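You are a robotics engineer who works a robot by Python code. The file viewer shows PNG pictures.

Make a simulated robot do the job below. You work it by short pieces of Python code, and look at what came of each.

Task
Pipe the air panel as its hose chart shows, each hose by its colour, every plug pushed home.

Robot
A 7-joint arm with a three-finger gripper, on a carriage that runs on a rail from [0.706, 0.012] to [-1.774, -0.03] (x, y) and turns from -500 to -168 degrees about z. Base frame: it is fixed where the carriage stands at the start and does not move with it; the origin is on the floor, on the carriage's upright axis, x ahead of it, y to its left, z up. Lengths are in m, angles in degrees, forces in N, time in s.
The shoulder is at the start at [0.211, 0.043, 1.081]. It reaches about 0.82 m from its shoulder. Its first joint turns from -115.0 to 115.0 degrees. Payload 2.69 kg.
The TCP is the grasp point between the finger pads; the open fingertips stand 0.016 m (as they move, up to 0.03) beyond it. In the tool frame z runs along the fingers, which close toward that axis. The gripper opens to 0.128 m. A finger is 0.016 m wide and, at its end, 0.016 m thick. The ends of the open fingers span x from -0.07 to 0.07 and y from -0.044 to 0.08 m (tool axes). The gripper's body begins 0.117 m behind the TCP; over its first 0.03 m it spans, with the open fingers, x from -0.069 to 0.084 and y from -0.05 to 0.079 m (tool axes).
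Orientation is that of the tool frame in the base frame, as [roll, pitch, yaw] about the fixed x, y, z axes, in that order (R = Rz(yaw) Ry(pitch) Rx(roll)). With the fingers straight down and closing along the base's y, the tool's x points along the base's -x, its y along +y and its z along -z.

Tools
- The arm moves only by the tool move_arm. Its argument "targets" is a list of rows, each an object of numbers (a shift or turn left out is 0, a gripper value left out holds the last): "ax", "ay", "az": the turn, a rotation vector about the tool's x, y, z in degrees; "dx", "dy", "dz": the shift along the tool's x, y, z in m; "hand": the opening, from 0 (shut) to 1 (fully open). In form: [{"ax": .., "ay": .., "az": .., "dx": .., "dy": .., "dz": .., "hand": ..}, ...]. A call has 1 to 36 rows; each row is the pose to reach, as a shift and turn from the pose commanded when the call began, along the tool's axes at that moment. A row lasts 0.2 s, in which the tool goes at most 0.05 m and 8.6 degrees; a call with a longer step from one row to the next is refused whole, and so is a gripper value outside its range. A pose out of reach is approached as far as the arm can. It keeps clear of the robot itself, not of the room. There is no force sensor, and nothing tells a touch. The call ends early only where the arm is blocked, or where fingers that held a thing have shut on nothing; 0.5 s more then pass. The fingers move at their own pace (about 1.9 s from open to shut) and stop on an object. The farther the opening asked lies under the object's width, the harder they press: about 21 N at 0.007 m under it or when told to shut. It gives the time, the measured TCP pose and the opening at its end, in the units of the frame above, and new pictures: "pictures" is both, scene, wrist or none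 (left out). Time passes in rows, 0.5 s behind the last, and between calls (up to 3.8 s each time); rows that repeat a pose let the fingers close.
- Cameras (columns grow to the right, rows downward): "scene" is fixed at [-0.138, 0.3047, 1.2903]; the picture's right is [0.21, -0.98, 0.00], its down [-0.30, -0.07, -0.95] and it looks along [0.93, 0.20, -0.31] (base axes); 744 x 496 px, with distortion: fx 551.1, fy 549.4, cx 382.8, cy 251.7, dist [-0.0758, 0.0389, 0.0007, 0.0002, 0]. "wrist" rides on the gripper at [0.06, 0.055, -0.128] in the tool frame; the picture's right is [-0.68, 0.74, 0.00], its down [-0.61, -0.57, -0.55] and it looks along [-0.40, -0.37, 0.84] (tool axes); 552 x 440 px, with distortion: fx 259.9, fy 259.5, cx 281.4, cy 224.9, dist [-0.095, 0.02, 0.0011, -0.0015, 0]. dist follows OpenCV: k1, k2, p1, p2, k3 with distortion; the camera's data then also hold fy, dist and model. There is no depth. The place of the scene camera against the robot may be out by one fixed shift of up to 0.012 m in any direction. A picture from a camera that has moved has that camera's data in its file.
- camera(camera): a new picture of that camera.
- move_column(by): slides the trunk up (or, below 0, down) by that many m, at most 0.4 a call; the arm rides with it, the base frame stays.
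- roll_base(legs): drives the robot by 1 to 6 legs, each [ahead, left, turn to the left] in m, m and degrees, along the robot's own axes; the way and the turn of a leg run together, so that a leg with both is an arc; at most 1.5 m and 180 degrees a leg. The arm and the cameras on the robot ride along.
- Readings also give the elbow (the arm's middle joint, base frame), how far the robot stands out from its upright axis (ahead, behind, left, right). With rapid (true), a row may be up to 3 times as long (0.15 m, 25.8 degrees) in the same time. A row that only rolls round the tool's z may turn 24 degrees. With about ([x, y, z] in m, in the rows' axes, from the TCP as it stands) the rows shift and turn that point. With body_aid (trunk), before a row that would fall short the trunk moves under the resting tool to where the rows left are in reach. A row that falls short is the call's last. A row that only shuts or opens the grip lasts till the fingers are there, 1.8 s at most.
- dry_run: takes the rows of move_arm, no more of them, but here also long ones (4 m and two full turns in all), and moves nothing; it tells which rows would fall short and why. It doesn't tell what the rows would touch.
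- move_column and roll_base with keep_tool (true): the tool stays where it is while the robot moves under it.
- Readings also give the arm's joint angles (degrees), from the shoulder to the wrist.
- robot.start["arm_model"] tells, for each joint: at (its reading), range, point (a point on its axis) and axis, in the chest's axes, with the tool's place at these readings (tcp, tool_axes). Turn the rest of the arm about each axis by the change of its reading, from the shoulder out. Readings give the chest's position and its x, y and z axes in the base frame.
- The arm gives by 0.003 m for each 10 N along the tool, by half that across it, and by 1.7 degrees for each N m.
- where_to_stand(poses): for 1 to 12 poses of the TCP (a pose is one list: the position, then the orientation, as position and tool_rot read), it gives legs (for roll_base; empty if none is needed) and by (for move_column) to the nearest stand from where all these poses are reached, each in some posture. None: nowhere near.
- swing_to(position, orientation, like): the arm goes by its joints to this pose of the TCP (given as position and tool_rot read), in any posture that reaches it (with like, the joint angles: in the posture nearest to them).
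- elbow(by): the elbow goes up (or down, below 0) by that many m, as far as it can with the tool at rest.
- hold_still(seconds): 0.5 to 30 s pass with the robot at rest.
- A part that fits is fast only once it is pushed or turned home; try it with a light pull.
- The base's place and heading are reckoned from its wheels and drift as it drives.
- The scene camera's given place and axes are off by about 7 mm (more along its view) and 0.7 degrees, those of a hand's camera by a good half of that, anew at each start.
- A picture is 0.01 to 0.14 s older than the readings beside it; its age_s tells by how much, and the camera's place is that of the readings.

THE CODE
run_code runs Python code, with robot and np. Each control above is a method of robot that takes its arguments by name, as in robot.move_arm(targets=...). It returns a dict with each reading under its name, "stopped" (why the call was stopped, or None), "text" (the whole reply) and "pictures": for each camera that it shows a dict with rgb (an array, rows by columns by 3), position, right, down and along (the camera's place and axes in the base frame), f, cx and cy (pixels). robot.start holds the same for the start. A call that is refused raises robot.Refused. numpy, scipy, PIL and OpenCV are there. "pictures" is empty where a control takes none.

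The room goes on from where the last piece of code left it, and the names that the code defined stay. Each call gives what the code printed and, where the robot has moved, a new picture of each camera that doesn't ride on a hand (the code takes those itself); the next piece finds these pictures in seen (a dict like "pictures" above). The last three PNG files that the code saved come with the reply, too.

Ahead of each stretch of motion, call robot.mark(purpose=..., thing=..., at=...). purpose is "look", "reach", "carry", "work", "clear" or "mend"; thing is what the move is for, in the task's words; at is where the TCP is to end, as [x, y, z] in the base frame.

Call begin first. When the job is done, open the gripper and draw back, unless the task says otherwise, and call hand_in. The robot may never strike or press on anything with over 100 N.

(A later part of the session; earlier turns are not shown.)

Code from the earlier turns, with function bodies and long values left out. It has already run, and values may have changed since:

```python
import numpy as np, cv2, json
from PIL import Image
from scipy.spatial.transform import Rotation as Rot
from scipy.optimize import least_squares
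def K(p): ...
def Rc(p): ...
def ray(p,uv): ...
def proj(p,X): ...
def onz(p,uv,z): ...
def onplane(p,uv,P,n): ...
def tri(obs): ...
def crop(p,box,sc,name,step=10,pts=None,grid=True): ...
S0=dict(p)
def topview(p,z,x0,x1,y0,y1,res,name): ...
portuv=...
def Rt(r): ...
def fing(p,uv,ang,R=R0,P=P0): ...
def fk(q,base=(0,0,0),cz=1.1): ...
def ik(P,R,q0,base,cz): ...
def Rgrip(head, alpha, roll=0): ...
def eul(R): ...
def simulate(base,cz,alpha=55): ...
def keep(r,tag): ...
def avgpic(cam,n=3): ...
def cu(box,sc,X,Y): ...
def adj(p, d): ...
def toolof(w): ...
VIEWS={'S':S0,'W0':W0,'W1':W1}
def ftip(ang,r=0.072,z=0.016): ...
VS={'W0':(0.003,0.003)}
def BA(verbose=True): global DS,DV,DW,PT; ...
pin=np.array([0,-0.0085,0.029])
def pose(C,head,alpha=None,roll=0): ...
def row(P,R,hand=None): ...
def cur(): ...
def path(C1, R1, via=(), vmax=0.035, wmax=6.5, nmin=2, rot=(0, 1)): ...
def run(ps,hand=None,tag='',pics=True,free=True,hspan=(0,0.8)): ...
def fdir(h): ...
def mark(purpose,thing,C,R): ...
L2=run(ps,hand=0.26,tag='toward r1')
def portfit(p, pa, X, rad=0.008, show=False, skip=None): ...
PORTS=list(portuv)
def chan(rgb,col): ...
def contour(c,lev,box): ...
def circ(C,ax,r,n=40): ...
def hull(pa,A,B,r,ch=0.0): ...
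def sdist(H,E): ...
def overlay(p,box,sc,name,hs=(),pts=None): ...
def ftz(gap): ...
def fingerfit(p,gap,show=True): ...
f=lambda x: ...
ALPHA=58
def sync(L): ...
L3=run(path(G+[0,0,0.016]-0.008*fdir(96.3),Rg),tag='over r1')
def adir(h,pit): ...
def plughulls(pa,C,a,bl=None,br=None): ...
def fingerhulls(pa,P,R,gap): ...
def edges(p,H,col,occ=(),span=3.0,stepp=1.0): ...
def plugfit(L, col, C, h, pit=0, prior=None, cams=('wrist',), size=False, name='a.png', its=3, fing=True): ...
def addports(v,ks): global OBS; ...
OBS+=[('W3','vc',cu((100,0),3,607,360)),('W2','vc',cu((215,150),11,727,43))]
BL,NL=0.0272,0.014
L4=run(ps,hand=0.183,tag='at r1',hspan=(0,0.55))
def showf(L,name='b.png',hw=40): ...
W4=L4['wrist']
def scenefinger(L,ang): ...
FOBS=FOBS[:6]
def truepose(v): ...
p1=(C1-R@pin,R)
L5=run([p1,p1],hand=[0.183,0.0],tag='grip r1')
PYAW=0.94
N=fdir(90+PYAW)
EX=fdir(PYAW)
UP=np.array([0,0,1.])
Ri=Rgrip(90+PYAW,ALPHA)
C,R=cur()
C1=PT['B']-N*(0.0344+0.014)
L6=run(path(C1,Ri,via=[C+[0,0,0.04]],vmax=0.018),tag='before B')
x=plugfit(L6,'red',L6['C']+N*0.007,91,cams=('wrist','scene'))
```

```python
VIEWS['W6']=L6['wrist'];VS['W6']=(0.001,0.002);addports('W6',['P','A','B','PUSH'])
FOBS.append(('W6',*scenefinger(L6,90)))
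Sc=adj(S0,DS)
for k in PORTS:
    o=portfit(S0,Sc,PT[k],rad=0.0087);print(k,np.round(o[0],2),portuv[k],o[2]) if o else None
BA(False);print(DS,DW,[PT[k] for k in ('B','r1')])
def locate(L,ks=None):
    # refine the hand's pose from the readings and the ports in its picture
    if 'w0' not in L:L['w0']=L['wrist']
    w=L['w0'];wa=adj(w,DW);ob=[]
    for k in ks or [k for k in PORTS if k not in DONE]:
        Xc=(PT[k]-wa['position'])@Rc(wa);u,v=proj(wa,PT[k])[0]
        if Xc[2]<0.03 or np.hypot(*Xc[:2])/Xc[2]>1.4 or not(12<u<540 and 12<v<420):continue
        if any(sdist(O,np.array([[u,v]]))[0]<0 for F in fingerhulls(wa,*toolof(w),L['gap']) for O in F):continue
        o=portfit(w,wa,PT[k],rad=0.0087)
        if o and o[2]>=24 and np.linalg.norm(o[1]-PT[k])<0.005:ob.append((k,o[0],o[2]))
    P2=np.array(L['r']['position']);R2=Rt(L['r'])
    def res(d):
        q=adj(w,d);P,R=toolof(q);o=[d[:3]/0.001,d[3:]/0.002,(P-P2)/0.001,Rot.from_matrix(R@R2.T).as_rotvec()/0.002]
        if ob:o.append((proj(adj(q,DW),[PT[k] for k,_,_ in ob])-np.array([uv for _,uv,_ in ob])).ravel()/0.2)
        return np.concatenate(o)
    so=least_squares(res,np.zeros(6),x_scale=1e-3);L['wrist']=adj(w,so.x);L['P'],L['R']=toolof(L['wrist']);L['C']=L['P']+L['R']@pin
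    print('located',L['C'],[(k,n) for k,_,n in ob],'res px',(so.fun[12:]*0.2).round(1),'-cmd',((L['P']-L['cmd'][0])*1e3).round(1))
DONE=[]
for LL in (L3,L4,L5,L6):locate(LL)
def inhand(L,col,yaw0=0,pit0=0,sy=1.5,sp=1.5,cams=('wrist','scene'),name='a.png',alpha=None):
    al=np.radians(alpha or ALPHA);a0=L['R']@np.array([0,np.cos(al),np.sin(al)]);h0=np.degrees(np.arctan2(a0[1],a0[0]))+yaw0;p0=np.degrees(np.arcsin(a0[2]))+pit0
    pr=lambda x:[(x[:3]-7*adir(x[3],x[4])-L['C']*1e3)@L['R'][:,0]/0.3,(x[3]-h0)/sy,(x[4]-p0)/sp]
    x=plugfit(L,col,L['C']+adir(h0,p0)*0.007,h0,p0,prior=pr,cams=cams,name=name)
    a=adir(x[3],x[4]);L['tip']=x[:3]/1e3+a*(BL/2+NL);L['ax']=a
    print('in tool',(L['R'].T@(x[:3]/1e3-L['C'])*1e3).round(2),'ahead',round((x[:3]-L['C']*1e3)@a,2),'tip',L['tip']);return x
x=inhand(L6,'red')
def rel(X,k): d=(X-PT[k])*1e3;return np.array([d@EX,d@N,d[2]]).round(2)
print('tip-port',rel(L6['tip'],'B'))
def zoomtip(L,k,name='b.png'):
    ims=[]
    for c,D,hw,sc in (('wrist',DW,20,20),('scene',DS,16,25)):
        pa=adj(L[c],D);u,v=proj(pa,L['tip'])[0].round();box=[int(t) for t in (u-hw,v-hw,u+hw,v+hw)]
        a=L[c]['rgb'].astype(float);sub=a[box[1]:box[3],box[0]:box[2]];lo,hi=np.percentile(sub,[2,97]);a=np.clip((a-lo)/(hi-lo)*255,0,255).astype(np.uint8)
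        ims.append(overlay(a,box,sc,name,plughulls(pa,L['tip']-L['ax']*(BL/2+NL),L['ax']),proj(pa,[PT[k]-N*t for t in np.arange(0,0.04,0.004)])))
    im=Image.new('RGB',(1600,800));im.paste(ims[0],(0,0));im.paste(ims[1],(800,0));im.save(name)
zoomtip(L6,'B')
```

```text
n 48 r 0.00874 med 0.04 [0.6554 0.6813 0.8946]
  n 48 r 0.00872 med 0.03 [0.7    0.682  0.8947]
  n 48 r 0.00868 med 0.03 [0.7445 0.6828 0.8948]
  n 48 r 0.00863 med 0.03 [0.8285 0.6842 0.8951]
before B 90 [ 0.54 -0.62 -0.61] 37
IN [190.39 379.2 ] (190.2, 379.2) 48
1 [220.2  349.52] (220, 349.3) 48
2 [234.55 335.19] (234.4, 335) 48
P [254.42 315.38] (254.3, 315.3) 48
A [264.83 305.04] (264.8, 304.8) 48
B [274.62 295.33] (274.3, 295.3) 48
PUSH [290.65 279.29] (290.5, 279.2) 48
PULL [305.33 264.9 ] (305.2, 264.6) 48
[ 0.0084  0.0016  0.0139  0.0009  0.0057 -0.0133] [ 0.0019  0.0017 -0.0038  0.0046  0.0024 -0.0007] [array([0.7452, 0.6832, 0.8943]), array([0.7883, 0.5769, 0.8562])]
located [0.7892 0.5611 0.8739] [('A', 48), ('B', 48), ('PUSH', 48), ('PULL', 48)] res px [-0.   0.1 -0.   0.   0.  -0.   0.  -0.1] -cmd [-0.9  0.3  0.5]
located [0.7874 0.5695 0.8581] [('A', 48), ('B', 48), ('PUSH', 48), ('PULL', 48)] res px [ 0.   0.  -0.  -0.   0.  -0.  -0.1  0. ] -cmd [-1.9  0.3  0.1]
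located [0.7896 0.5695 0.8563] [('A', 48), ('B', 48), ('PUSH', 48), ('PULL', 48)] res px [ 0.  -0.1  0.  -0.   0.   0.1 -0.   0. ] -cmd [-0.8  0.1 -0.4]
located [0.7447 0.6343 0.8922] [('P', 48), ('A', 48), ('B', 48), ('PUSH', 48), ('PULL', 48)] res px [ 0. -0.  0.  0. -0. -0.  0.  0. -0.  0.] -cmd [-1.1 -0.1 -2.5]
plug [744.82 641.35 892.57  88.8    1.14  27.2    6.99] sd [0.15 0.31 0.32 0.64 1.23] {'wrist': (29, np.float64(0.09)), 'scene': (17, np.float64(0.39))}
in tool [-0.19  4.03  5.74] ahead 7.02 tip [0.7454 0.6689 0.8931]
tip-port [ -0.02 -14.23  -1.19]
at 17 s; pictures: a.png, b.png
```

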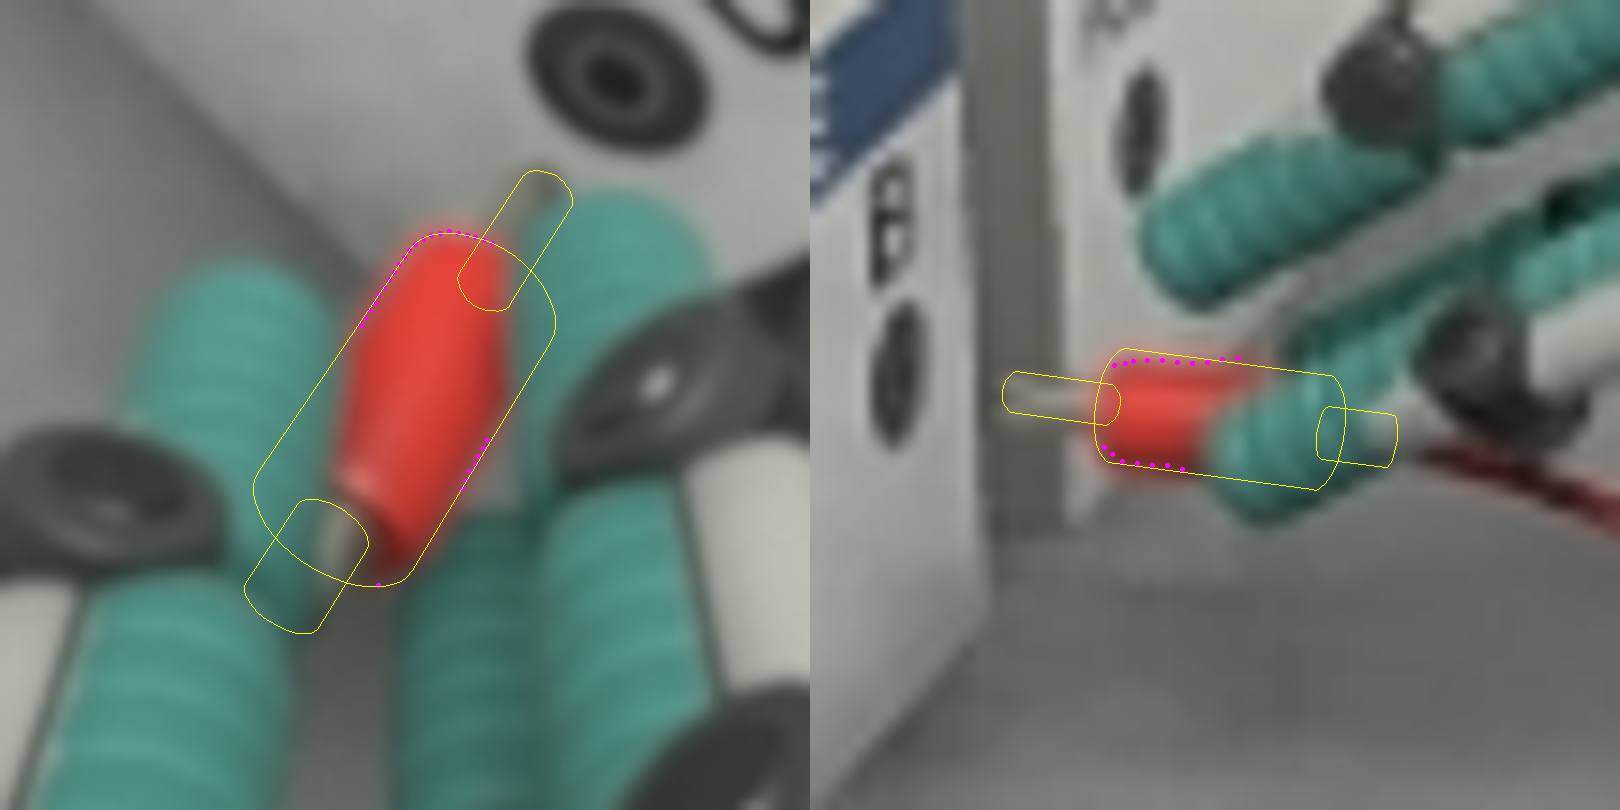

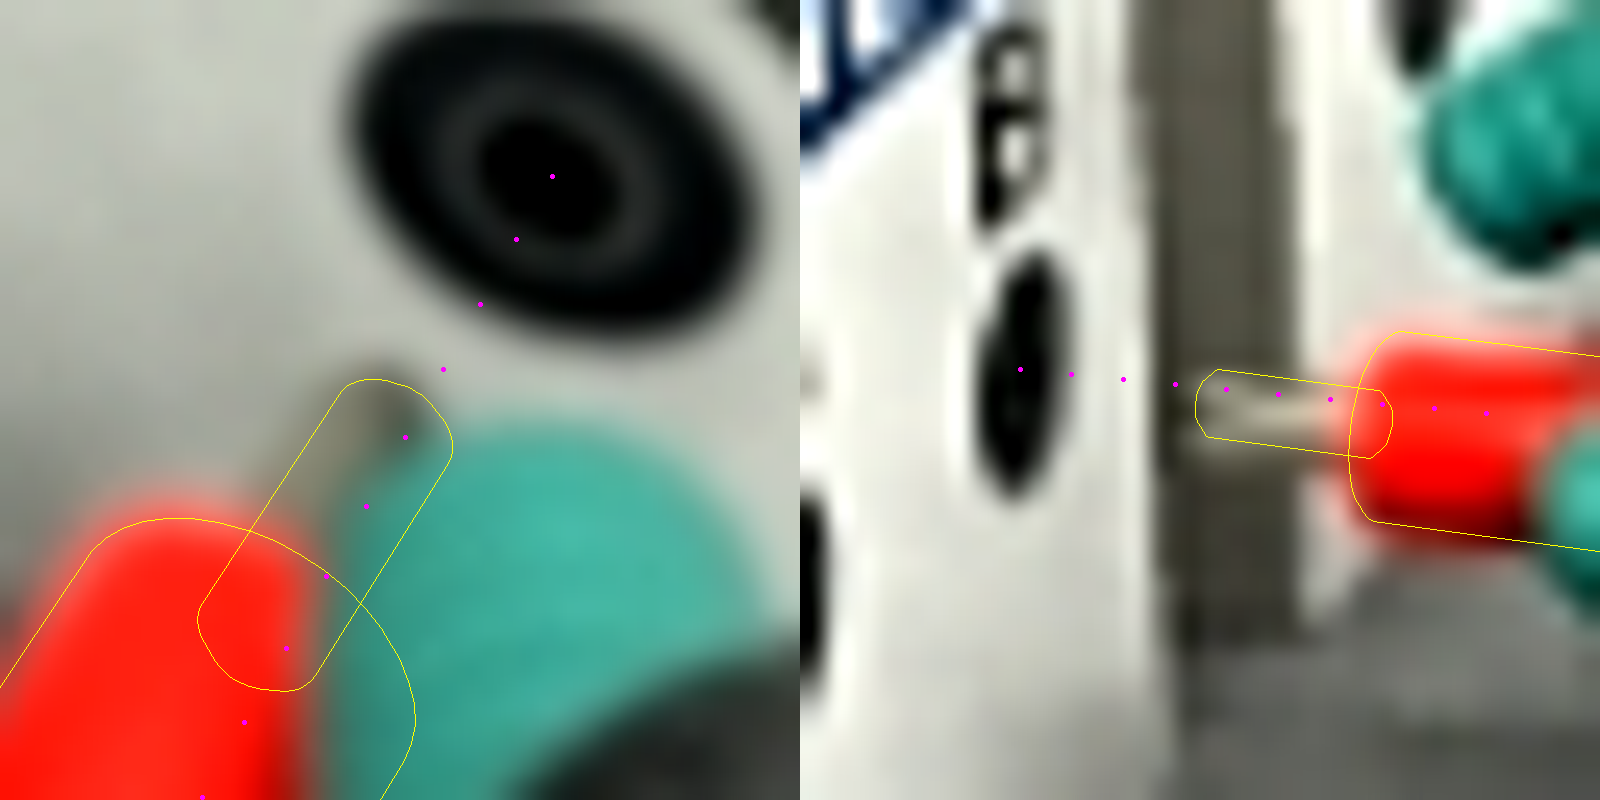

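```python
OBS=[o for o in OBS if not(o[0]=='S' and o[1] in PORTS)]+[('S',k,portfit(S0,Sc,PT[k],rad=0.0087)[0]) for k in PORTS]
BA(False);NR=0.003;NL=0.0145
def nudge(d,tag,vmax=0.005,R1=None,via=None,**kw):
    C,R=cur();d=np.array(d)/1e3;w=lambda d:C+d[0]*EX+d[1]*N+d[2]*UP
    return run(path(w(d),R if R1 is None else R1,via=[w(np.array(v)/1e3) for v in via or []],vmax=vmax),tag=tag,**kw)
mark('carry','red hose plug to valve B',PT['B']-N*0.0375,Ri)
L7=nudge([0.5,11,2.1],'mouth B')
locate(L7);x=inhand(L7,'red',sp=0.7,yaw0=-0.5,sy=1);print('tip-port',rel(L7['tip'],'B'),'pinch-port',rel(L7['C'],'B'));zoomtip(L7,'B')
```

```text
mouth B t 17.9 stopped None pinch [0.7455 0.6459 0.894 ] gap 0.0162 q [-37.3, 57.8, 42.5, 132.3, 107.2, 64.5, -102.2] cz 1.103
   meas-cmd mm [-0.7  0.4 -2.8] deg [ 0.15  0.22 -0.04]
["joints allow a turn about the tool's z of: [280.0, -120.0]"]
located [0.7461 0.6459 0.8937] [('P', 48), ('A', 48), ('B', 33), ('PUSH', 48), ('PULL', 48)] res px [ 0.  0.  0.  0.  0. -0. -0. -0.  0. -0.] -cmd [-0.1  0.5 -3.1]
plug [746.24 652.96 894.09  88.91   0.33  27.2    6.99] sd [0.14 0.29 0.3  0.55 0.66] {'wrist': (29, np.float64(0.1)), 'scene': (17, np.float64(0.39))}
in tool [-0.29  4.07  5.76] ahead 7.05 tip [0.7468 0.6811 0.8943]
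tip-port [ 1.52 -2.06  0.01] pinch-port [  0.24 -37.18  -0.57]
at 19 s; pictures: scene, a.png, b.png
```

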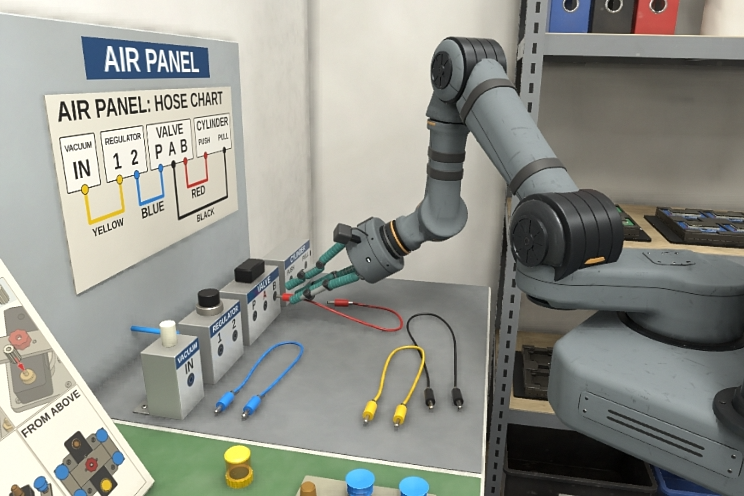

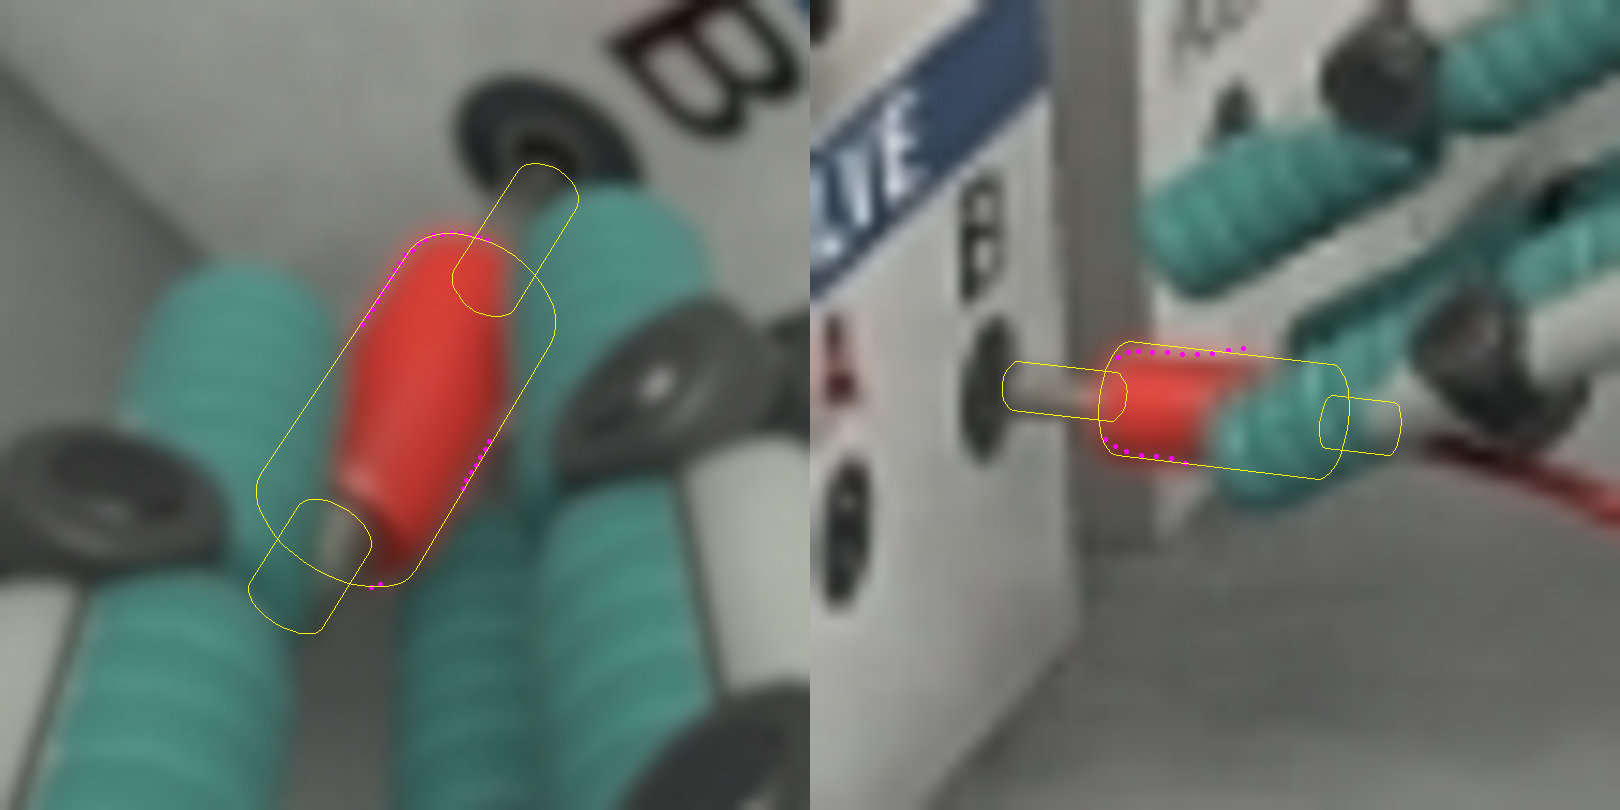

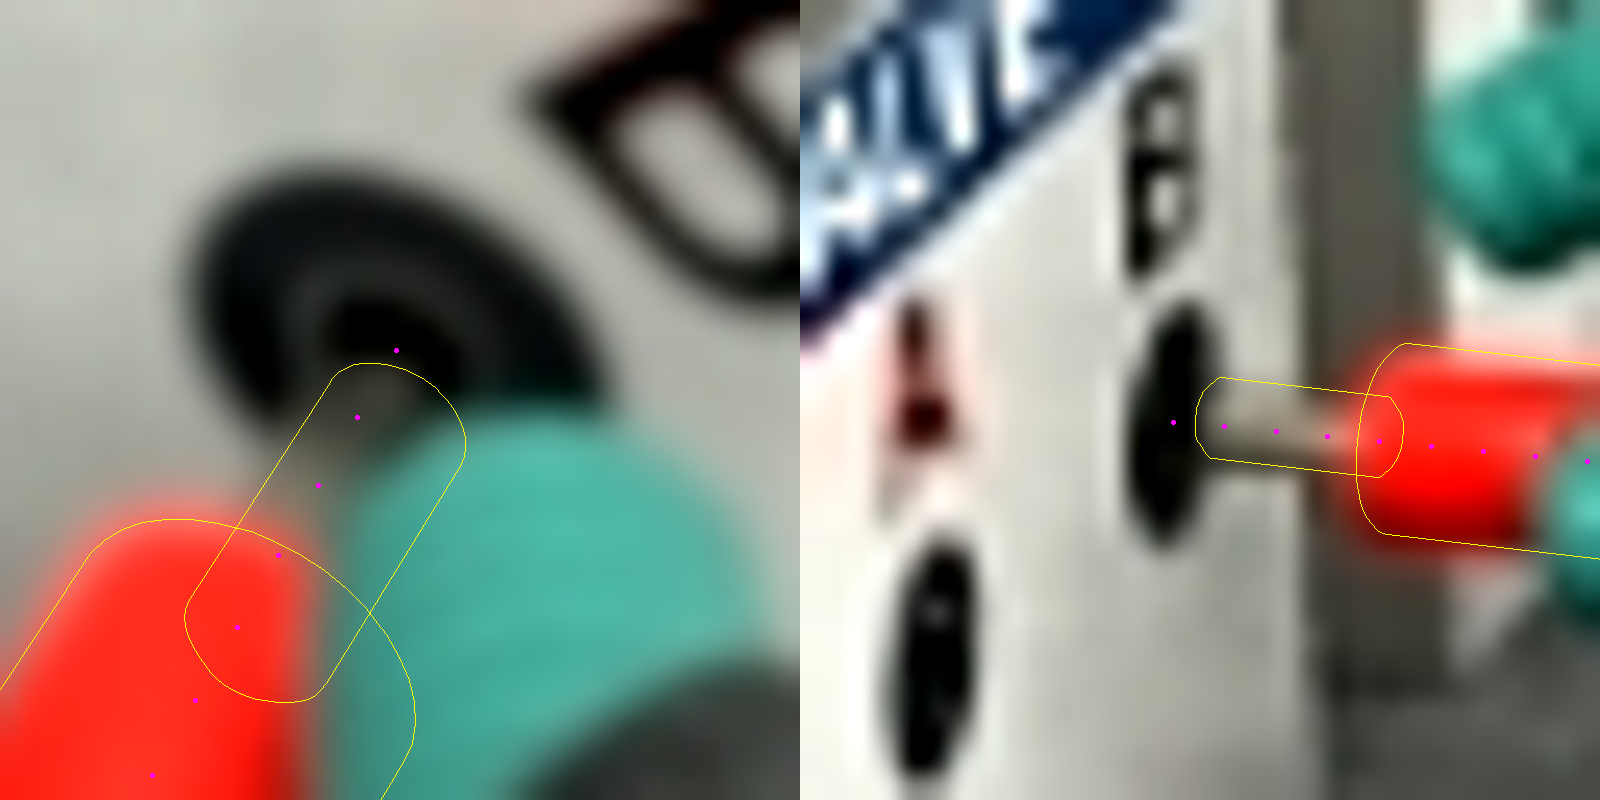

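```python
mark('work','red hose plug into valve B',PT['B']-N*0.0206,Ri)
L8=nudge([-0.5,9,0.5],'half B',vmax=0.003,via=[[-0.5,0.5,0.5]])
def check(L,col,k,**kw):
    locate(L,[q for q in PORTS if q not in DONE and q!=k]);x=inhand(L,col,**kw);print('tip-port',rel(L['tip'],k),'front',round(rel(L['tip'],k)[1]-NL*1e3,2),'pinch-port',rel(L['C'],k));zoomtip(L,k)
check(L8,'red','B')
```

```text
half B t 20.1 stopped None pinch [0.7441 0.6521 0.8948] gap 0.0162 q [-37.4, 56.6, 42.3, 131.2, 108.1, 63.3, -100.5] cz 1.1039
   meas-cmd mm [-1.4 -2.2 -2.4] deg [-0.01  0.26  0.  ]
["joints allow a turn about the tool's z of: [280.0, -120.0]"]
located [0.7446 0.6526 0.8947] [('P', 48), ('A', 48), ('PUSH', 45), ('PULL', 48)] res px [-0.  -0.   0.1  0.   0.1  0.1 -0.1 -0.1] -cmd [-0.9 -1.8 -2.5]
plug [744.75 659.71 895.25  88.82   1.15  27.2    6.99] sd [0.15 0.28 0.31 0.63 1.22] {'wrist': (29, np.float64(0.12)), 'scene': (17, np.float64(0.31))}
in tool [-0.22  4.26  5.72] ahead 7.13 tip [0.7453 0.6878 0.8958]
tip-port [0.19 4.71 1.57] front -9.79 pinch-port [ -1.08 -30.47   0.43]
at 21 s; pictures: scene, a.png, b.png
```

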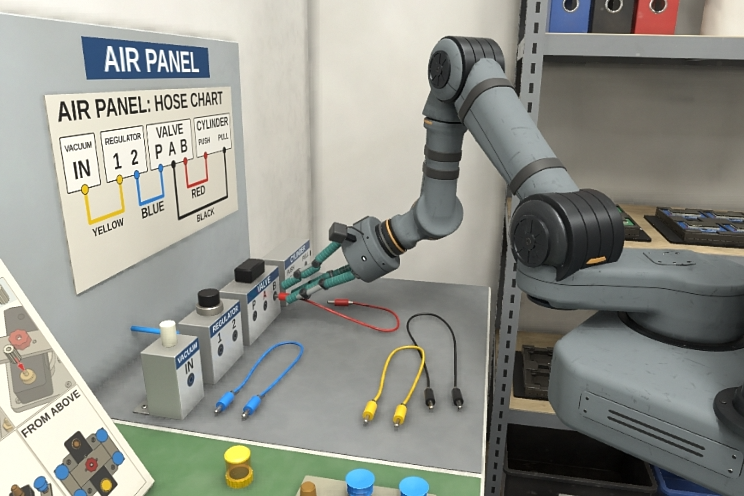

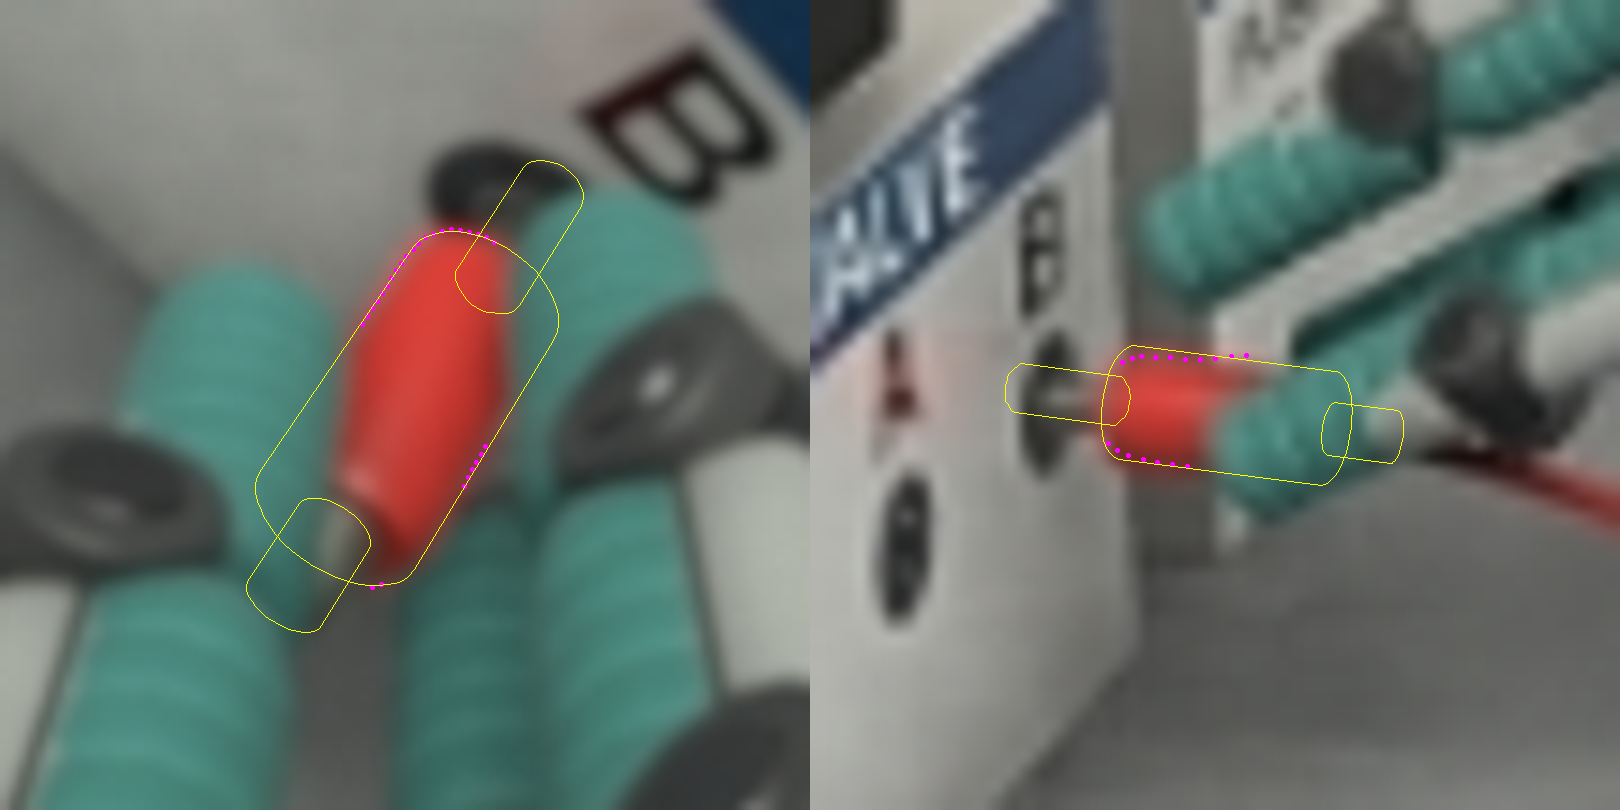

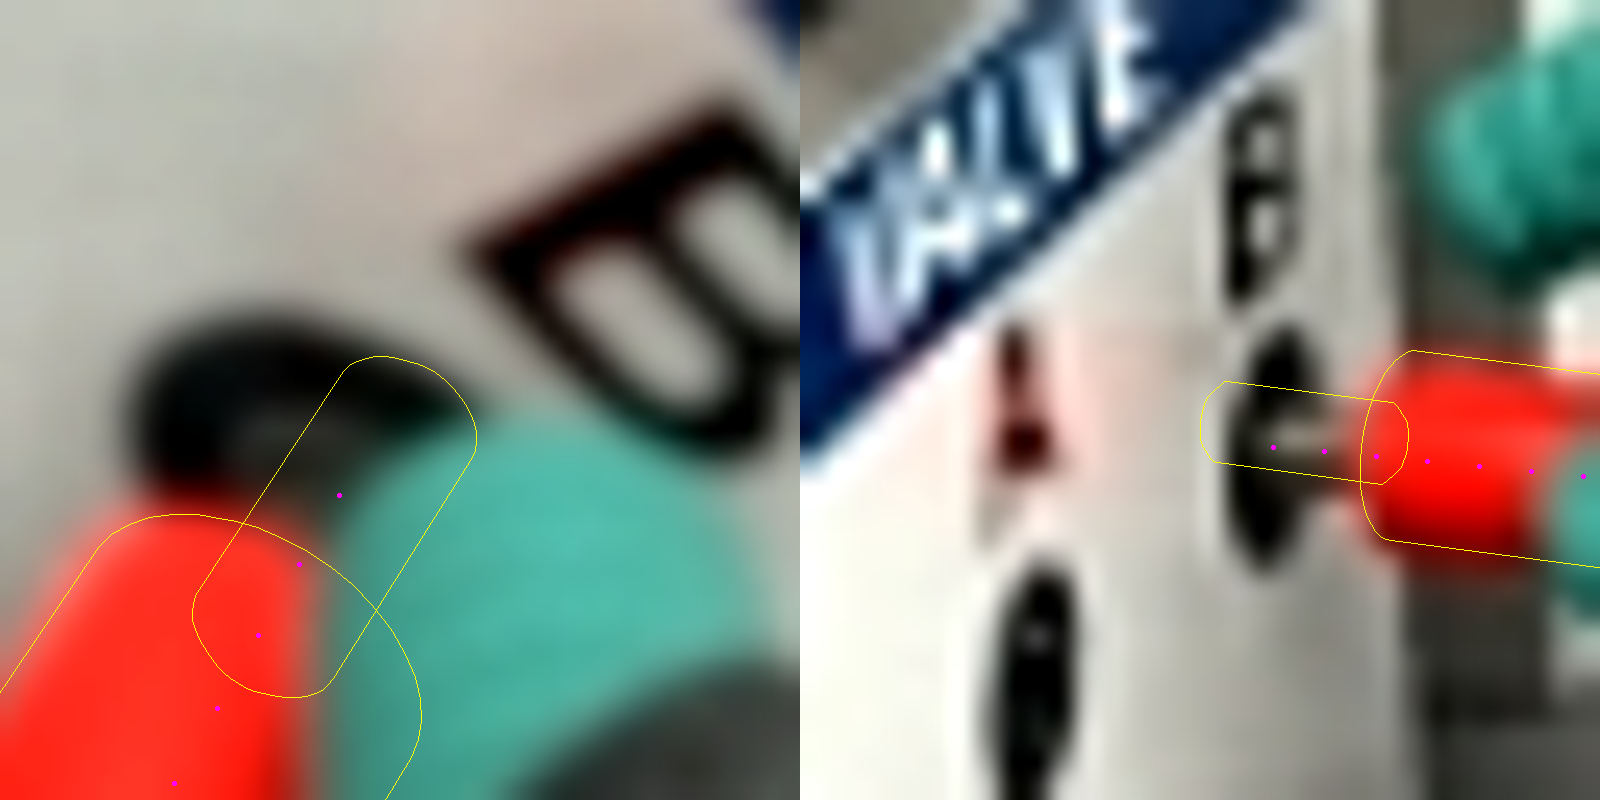

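```python
L9=nudge([0.3,11.5,-0.2],'home B',vmax=0.003)
check(L9,'red','B')
```

```text
home B t 24.1 stopped None pinch [0.7451 0.6599 0.895 ] gap 0.0162 q [-37.6, 55.2, 42.4, 129.6, 109.5, 61.7, -98.7] cz 1.1036
   meas-cmd mm [-0.5 -5.8 -1.9] deg [-0.4   0.23  0.01]
["joints allow a turn about the tool's z of: [280.0, -120.0]"]
located [0.7446 0.6609 0.8951] [('P', 48), ('A', 48), ('PUSH', 24), ('PULL', 48)] res px [-0.   0.  -0.1 -0.   0.3 -0.  -0.3  0. ] -cmd [-1.  -4.8 -1.9]
plug [744.7  668.21 895.37  89.29   0.75  27.2    6.99] sd [0.14 0.27 0.3  0.63 1.2 ] {'wrist': (30, np.float64(0.12)), 'scene': (17, np.float64(0.29))}
in tool [-0.2   4.15  5.99] ahead 7.28 tip [0.745  0.6963 0.8957]
tip-port [ 0.04 13.22  1.5 ] front -1.28 pinch-port [ -0.98 -22.15   0.82]
at 25 s; pictures: scene, a.png, b.png
```

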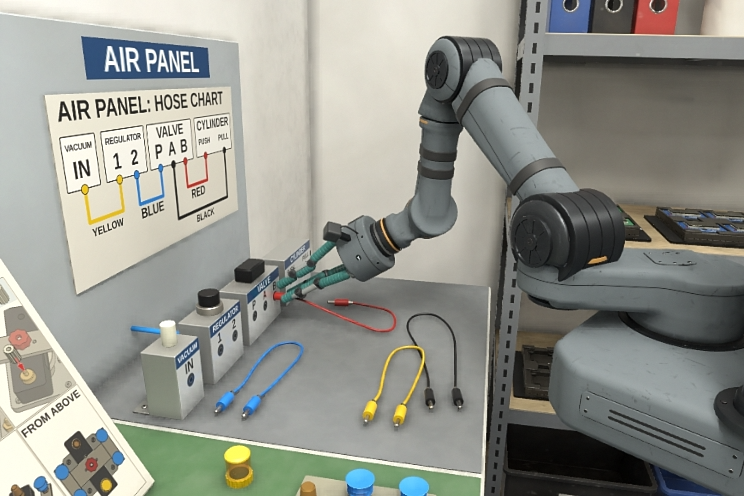

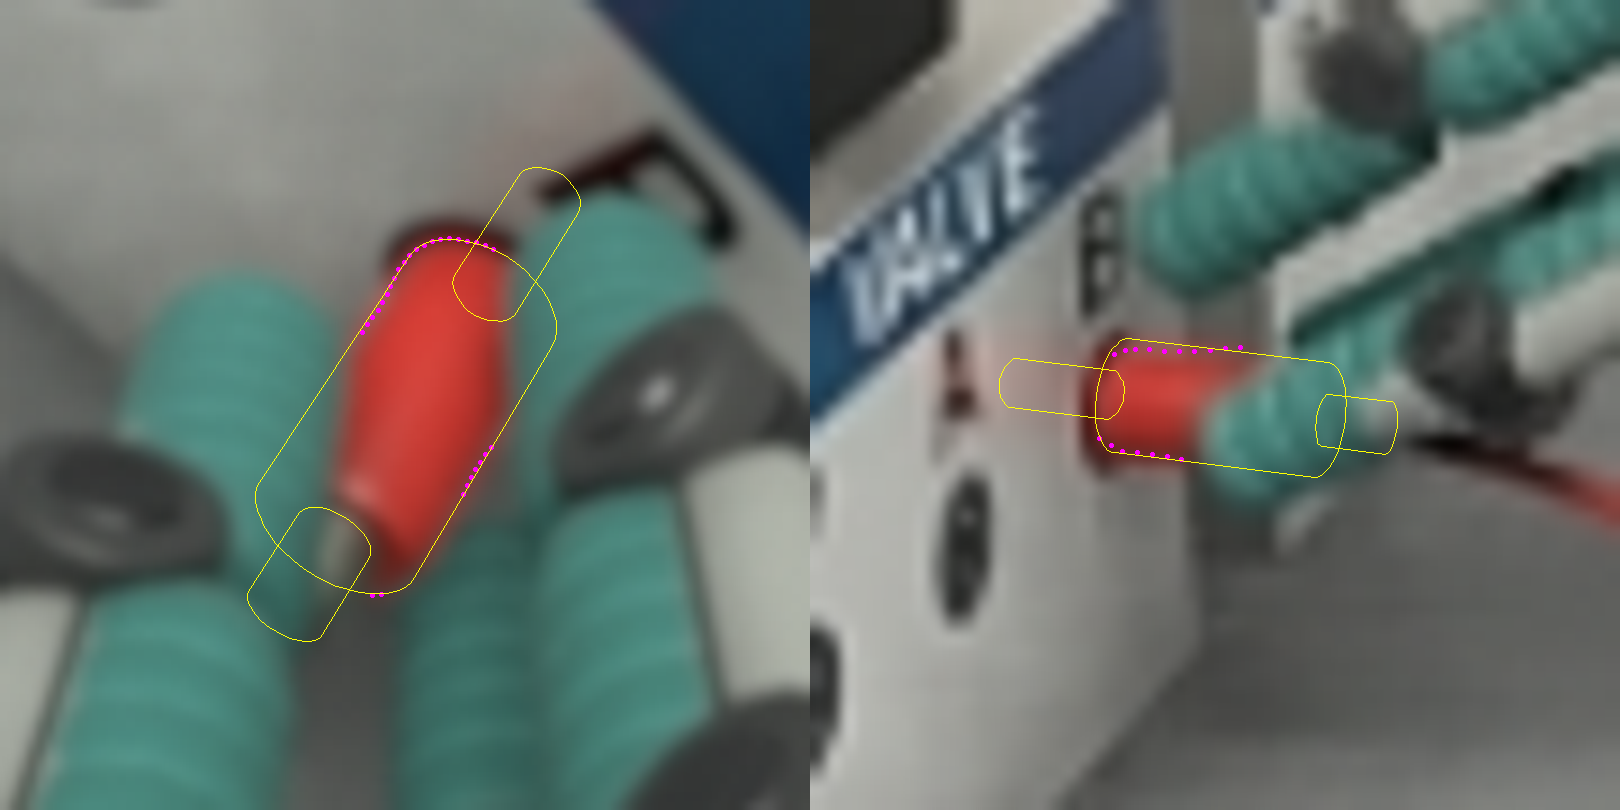

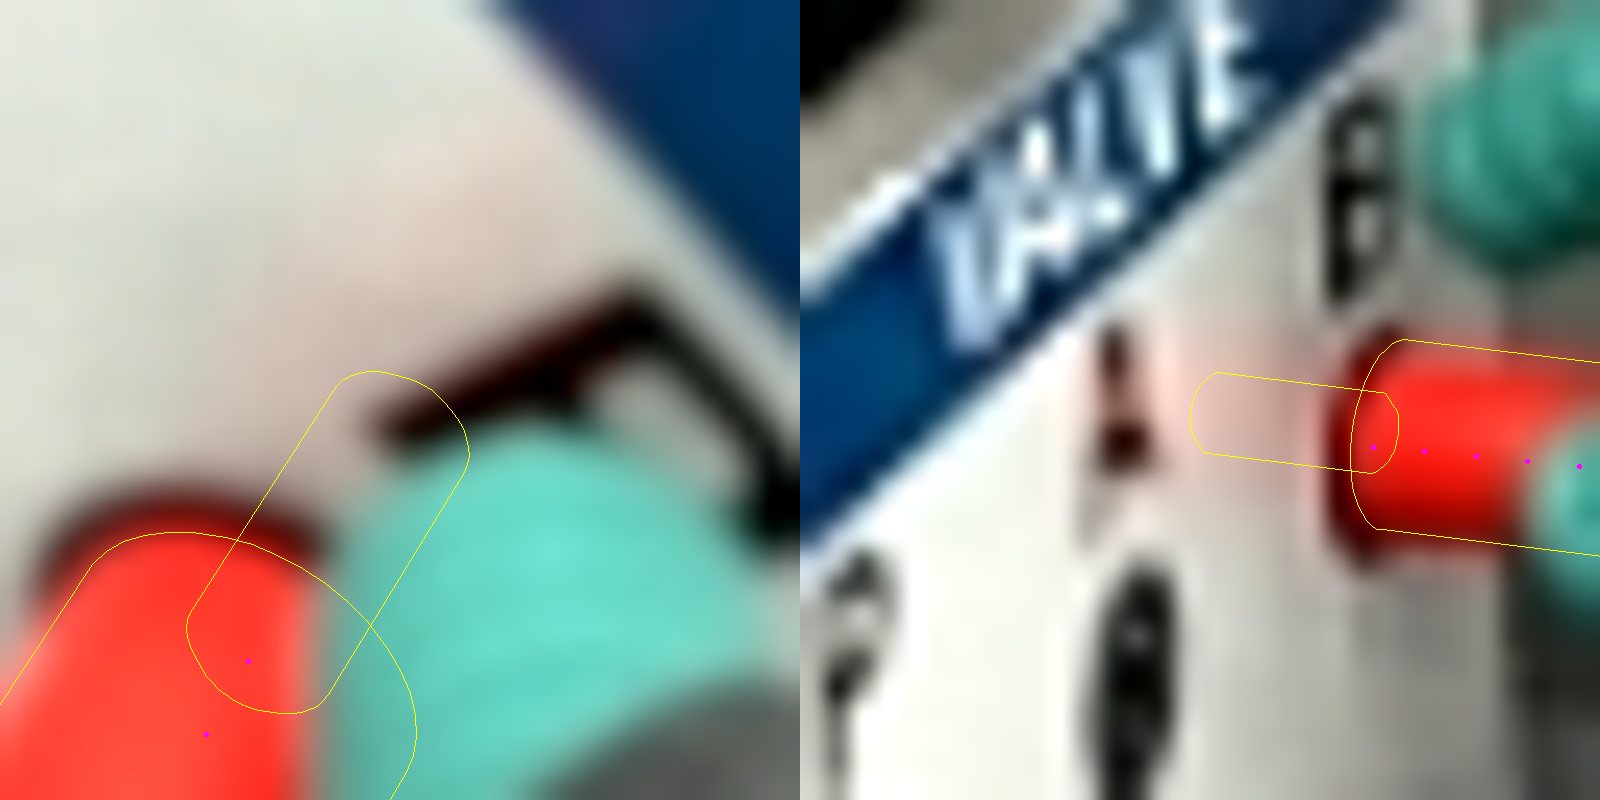

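```python
L10=nudge([0.3,3,-0.8],'press B',vmax=0.003)
check(L10,'red','B')
```

```text
press B t 27.3 stopped None pinch [0.7447 0.6617 0.8941] gap 0.0162 q [-37.4, 54.9, 42.7, 129.1, 109.4, 61.4, -98.3] cz 1.1037
   meas-cmd mm [-1.1 -7.  -2. ] deg [-0.29  0.27 -0.02]
["joints allow a turn about the tool's z of: [280.0, -120.0]"]
located [0.7447 0.6625 0.8941] [('P', 48), ('A', 48), ('PULL', 48)] res px [-0.1 -0.   0.1  0.  -0.1 -0. ] -cmd [-1.1 -6.3 -2.1]
plug [744.7  669.37 894.86  89.61   0.66  27.2    6.99] sd [0.15 0.3  0.32 0.67 1.24] {'wrist': (28, np.float64(0.11)), 'scene': (16, np.float64(0.32))}
in tool [-0.08  4.34  5.42] ahead 6.91 tip [0.7449 0.6975 0.8952]
tip-port [-0.09 14.39  0.94] front -0.11 pinch-port [ -0.82 -20.61  -0.17]
at 28 s; pictures: scene, a.png, b.png
```

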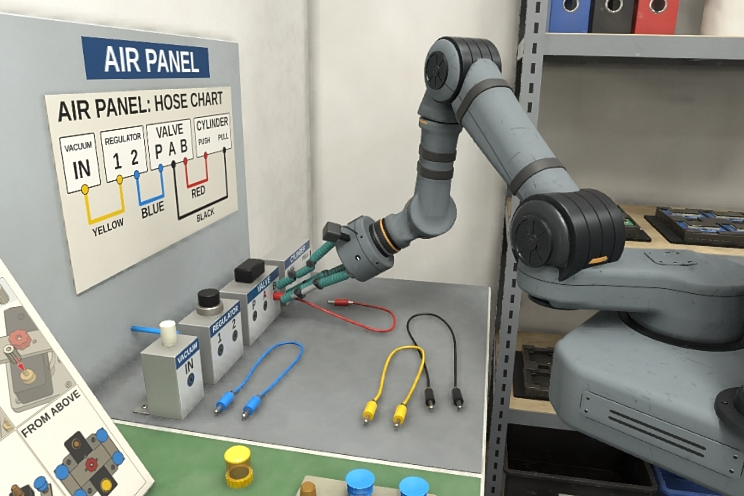

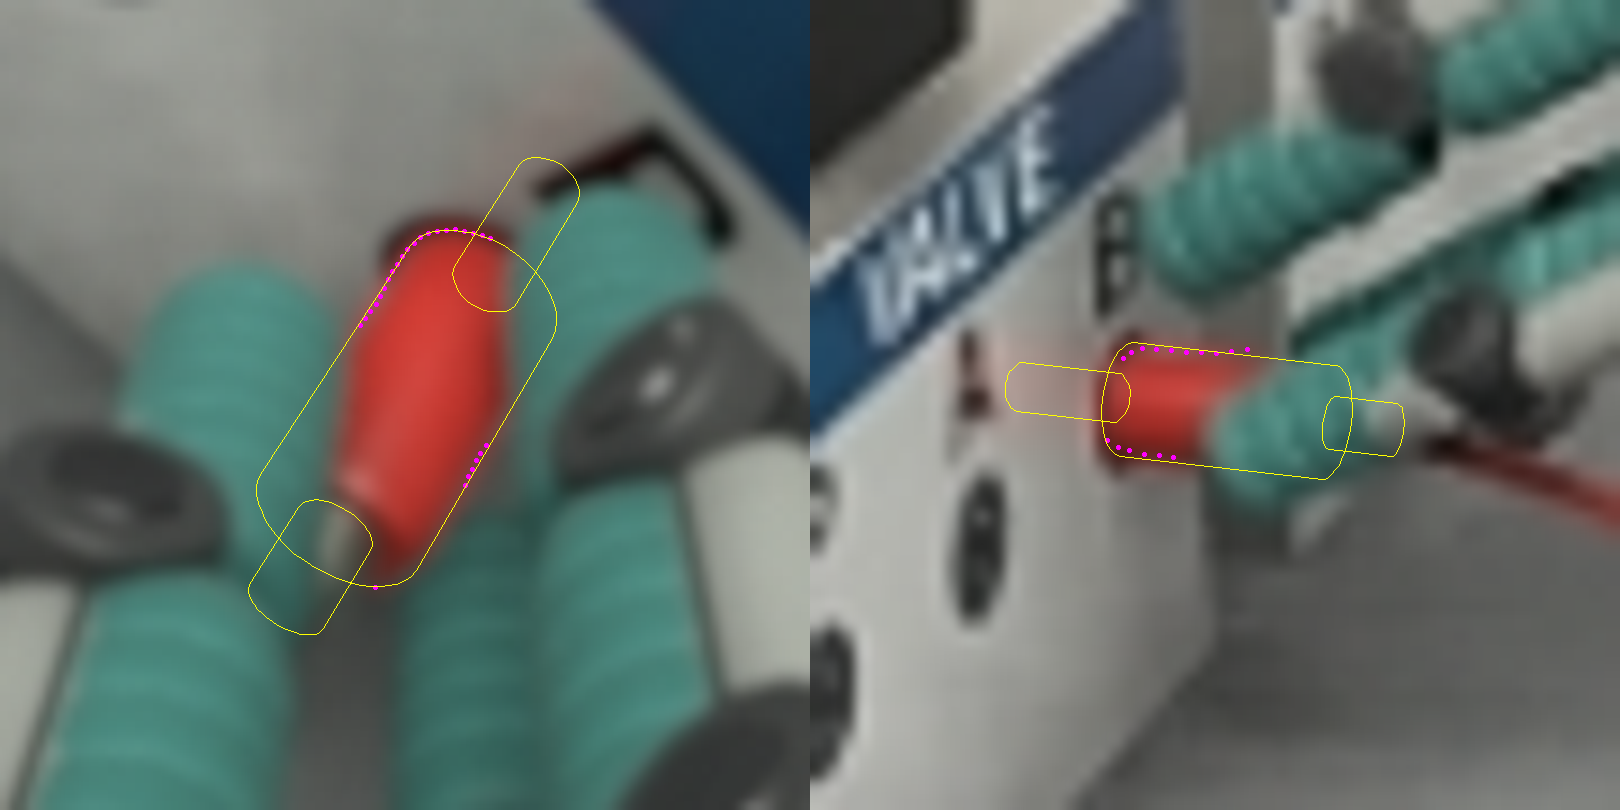

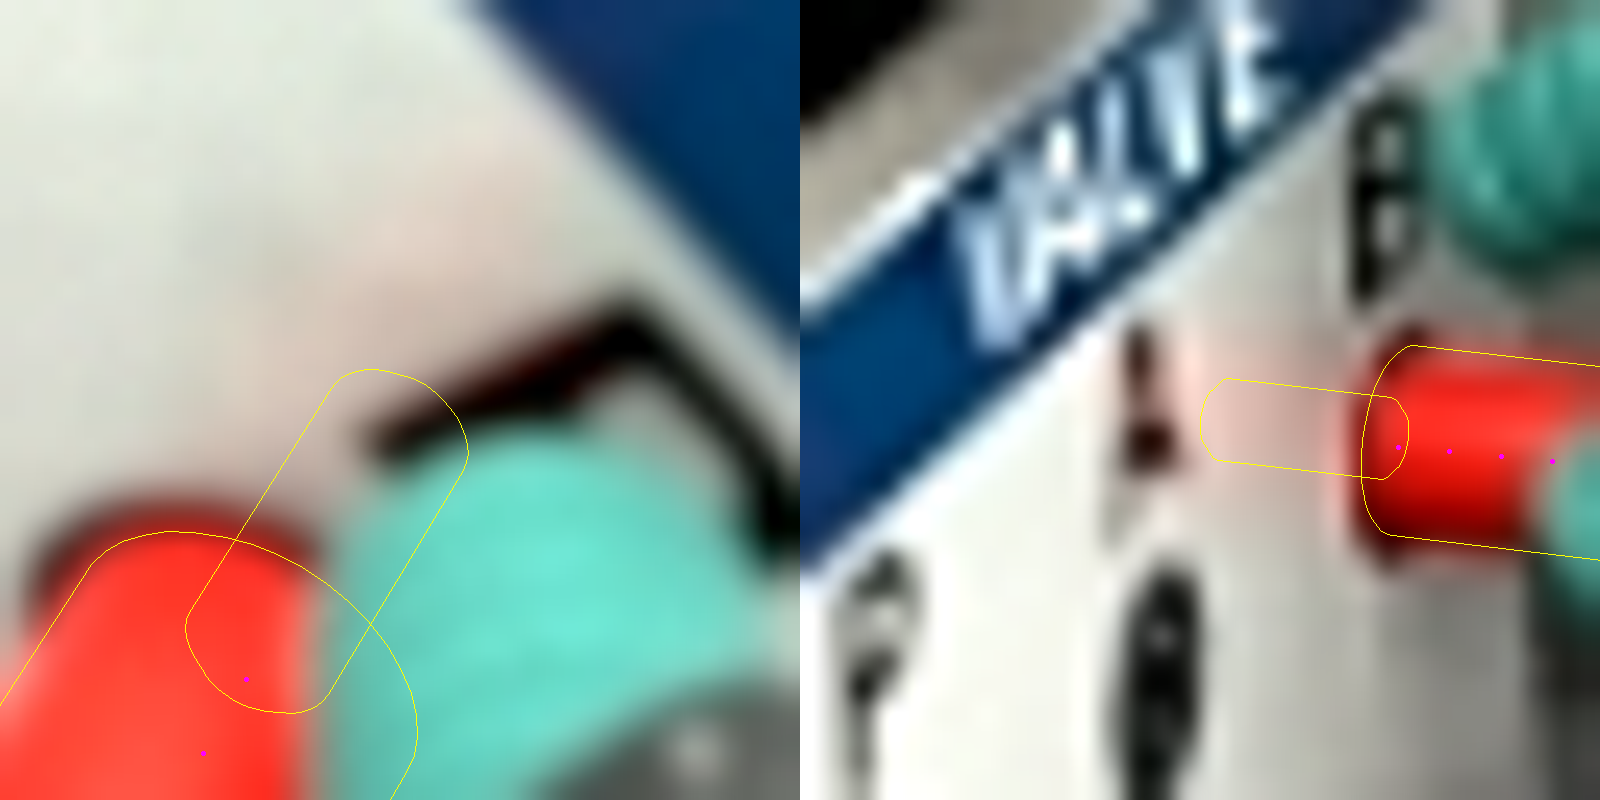

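```python
L11=nudge([0,-8.5,0],'pull B',vmax=0.004)
check(L11,'red','B')
```

```text
pull B t 30.6 stopped None pinch [0.7443 0.6625 0.8947] gap 0.0162 q [-37.7, 55.7, 42.9, 129.7, 109.2, 62.7, -99.7] cz 1.1039
   meas-cmd mm [-1.8  2.  -1.6] deg [ 0.32  0.14 -0.04]
["joints allow a turn about the tool's z of: [280.0, -120.0]"]
located [0.7448 0.6624 0.8941] [('P', 48), ('A', 48), ('PULL', 48)] res px [-0.  -0.   0.1  0.  -0.1  0.1] -cmd [-1.3  1.9 -2.2]
plug [744.7  669.34 894.85  89.68   1.02  27.2    6.99] sd [0.15 0.3  0.31 0.67 1.23] {'wrist': (29, np.float64(0.1)), 'scene': (16, np.float64(0.29))}
in tool [-0.05  4.27  5.48] ahead 6.92 tip [0.7449 0.6974 0.8954]
tip-port [-0.12 14.35  1.11] front -0.15 pinch-port [ -0.8  -20.66  -0.14]
at 31 s; pictures: scene, a.png, b.png
```

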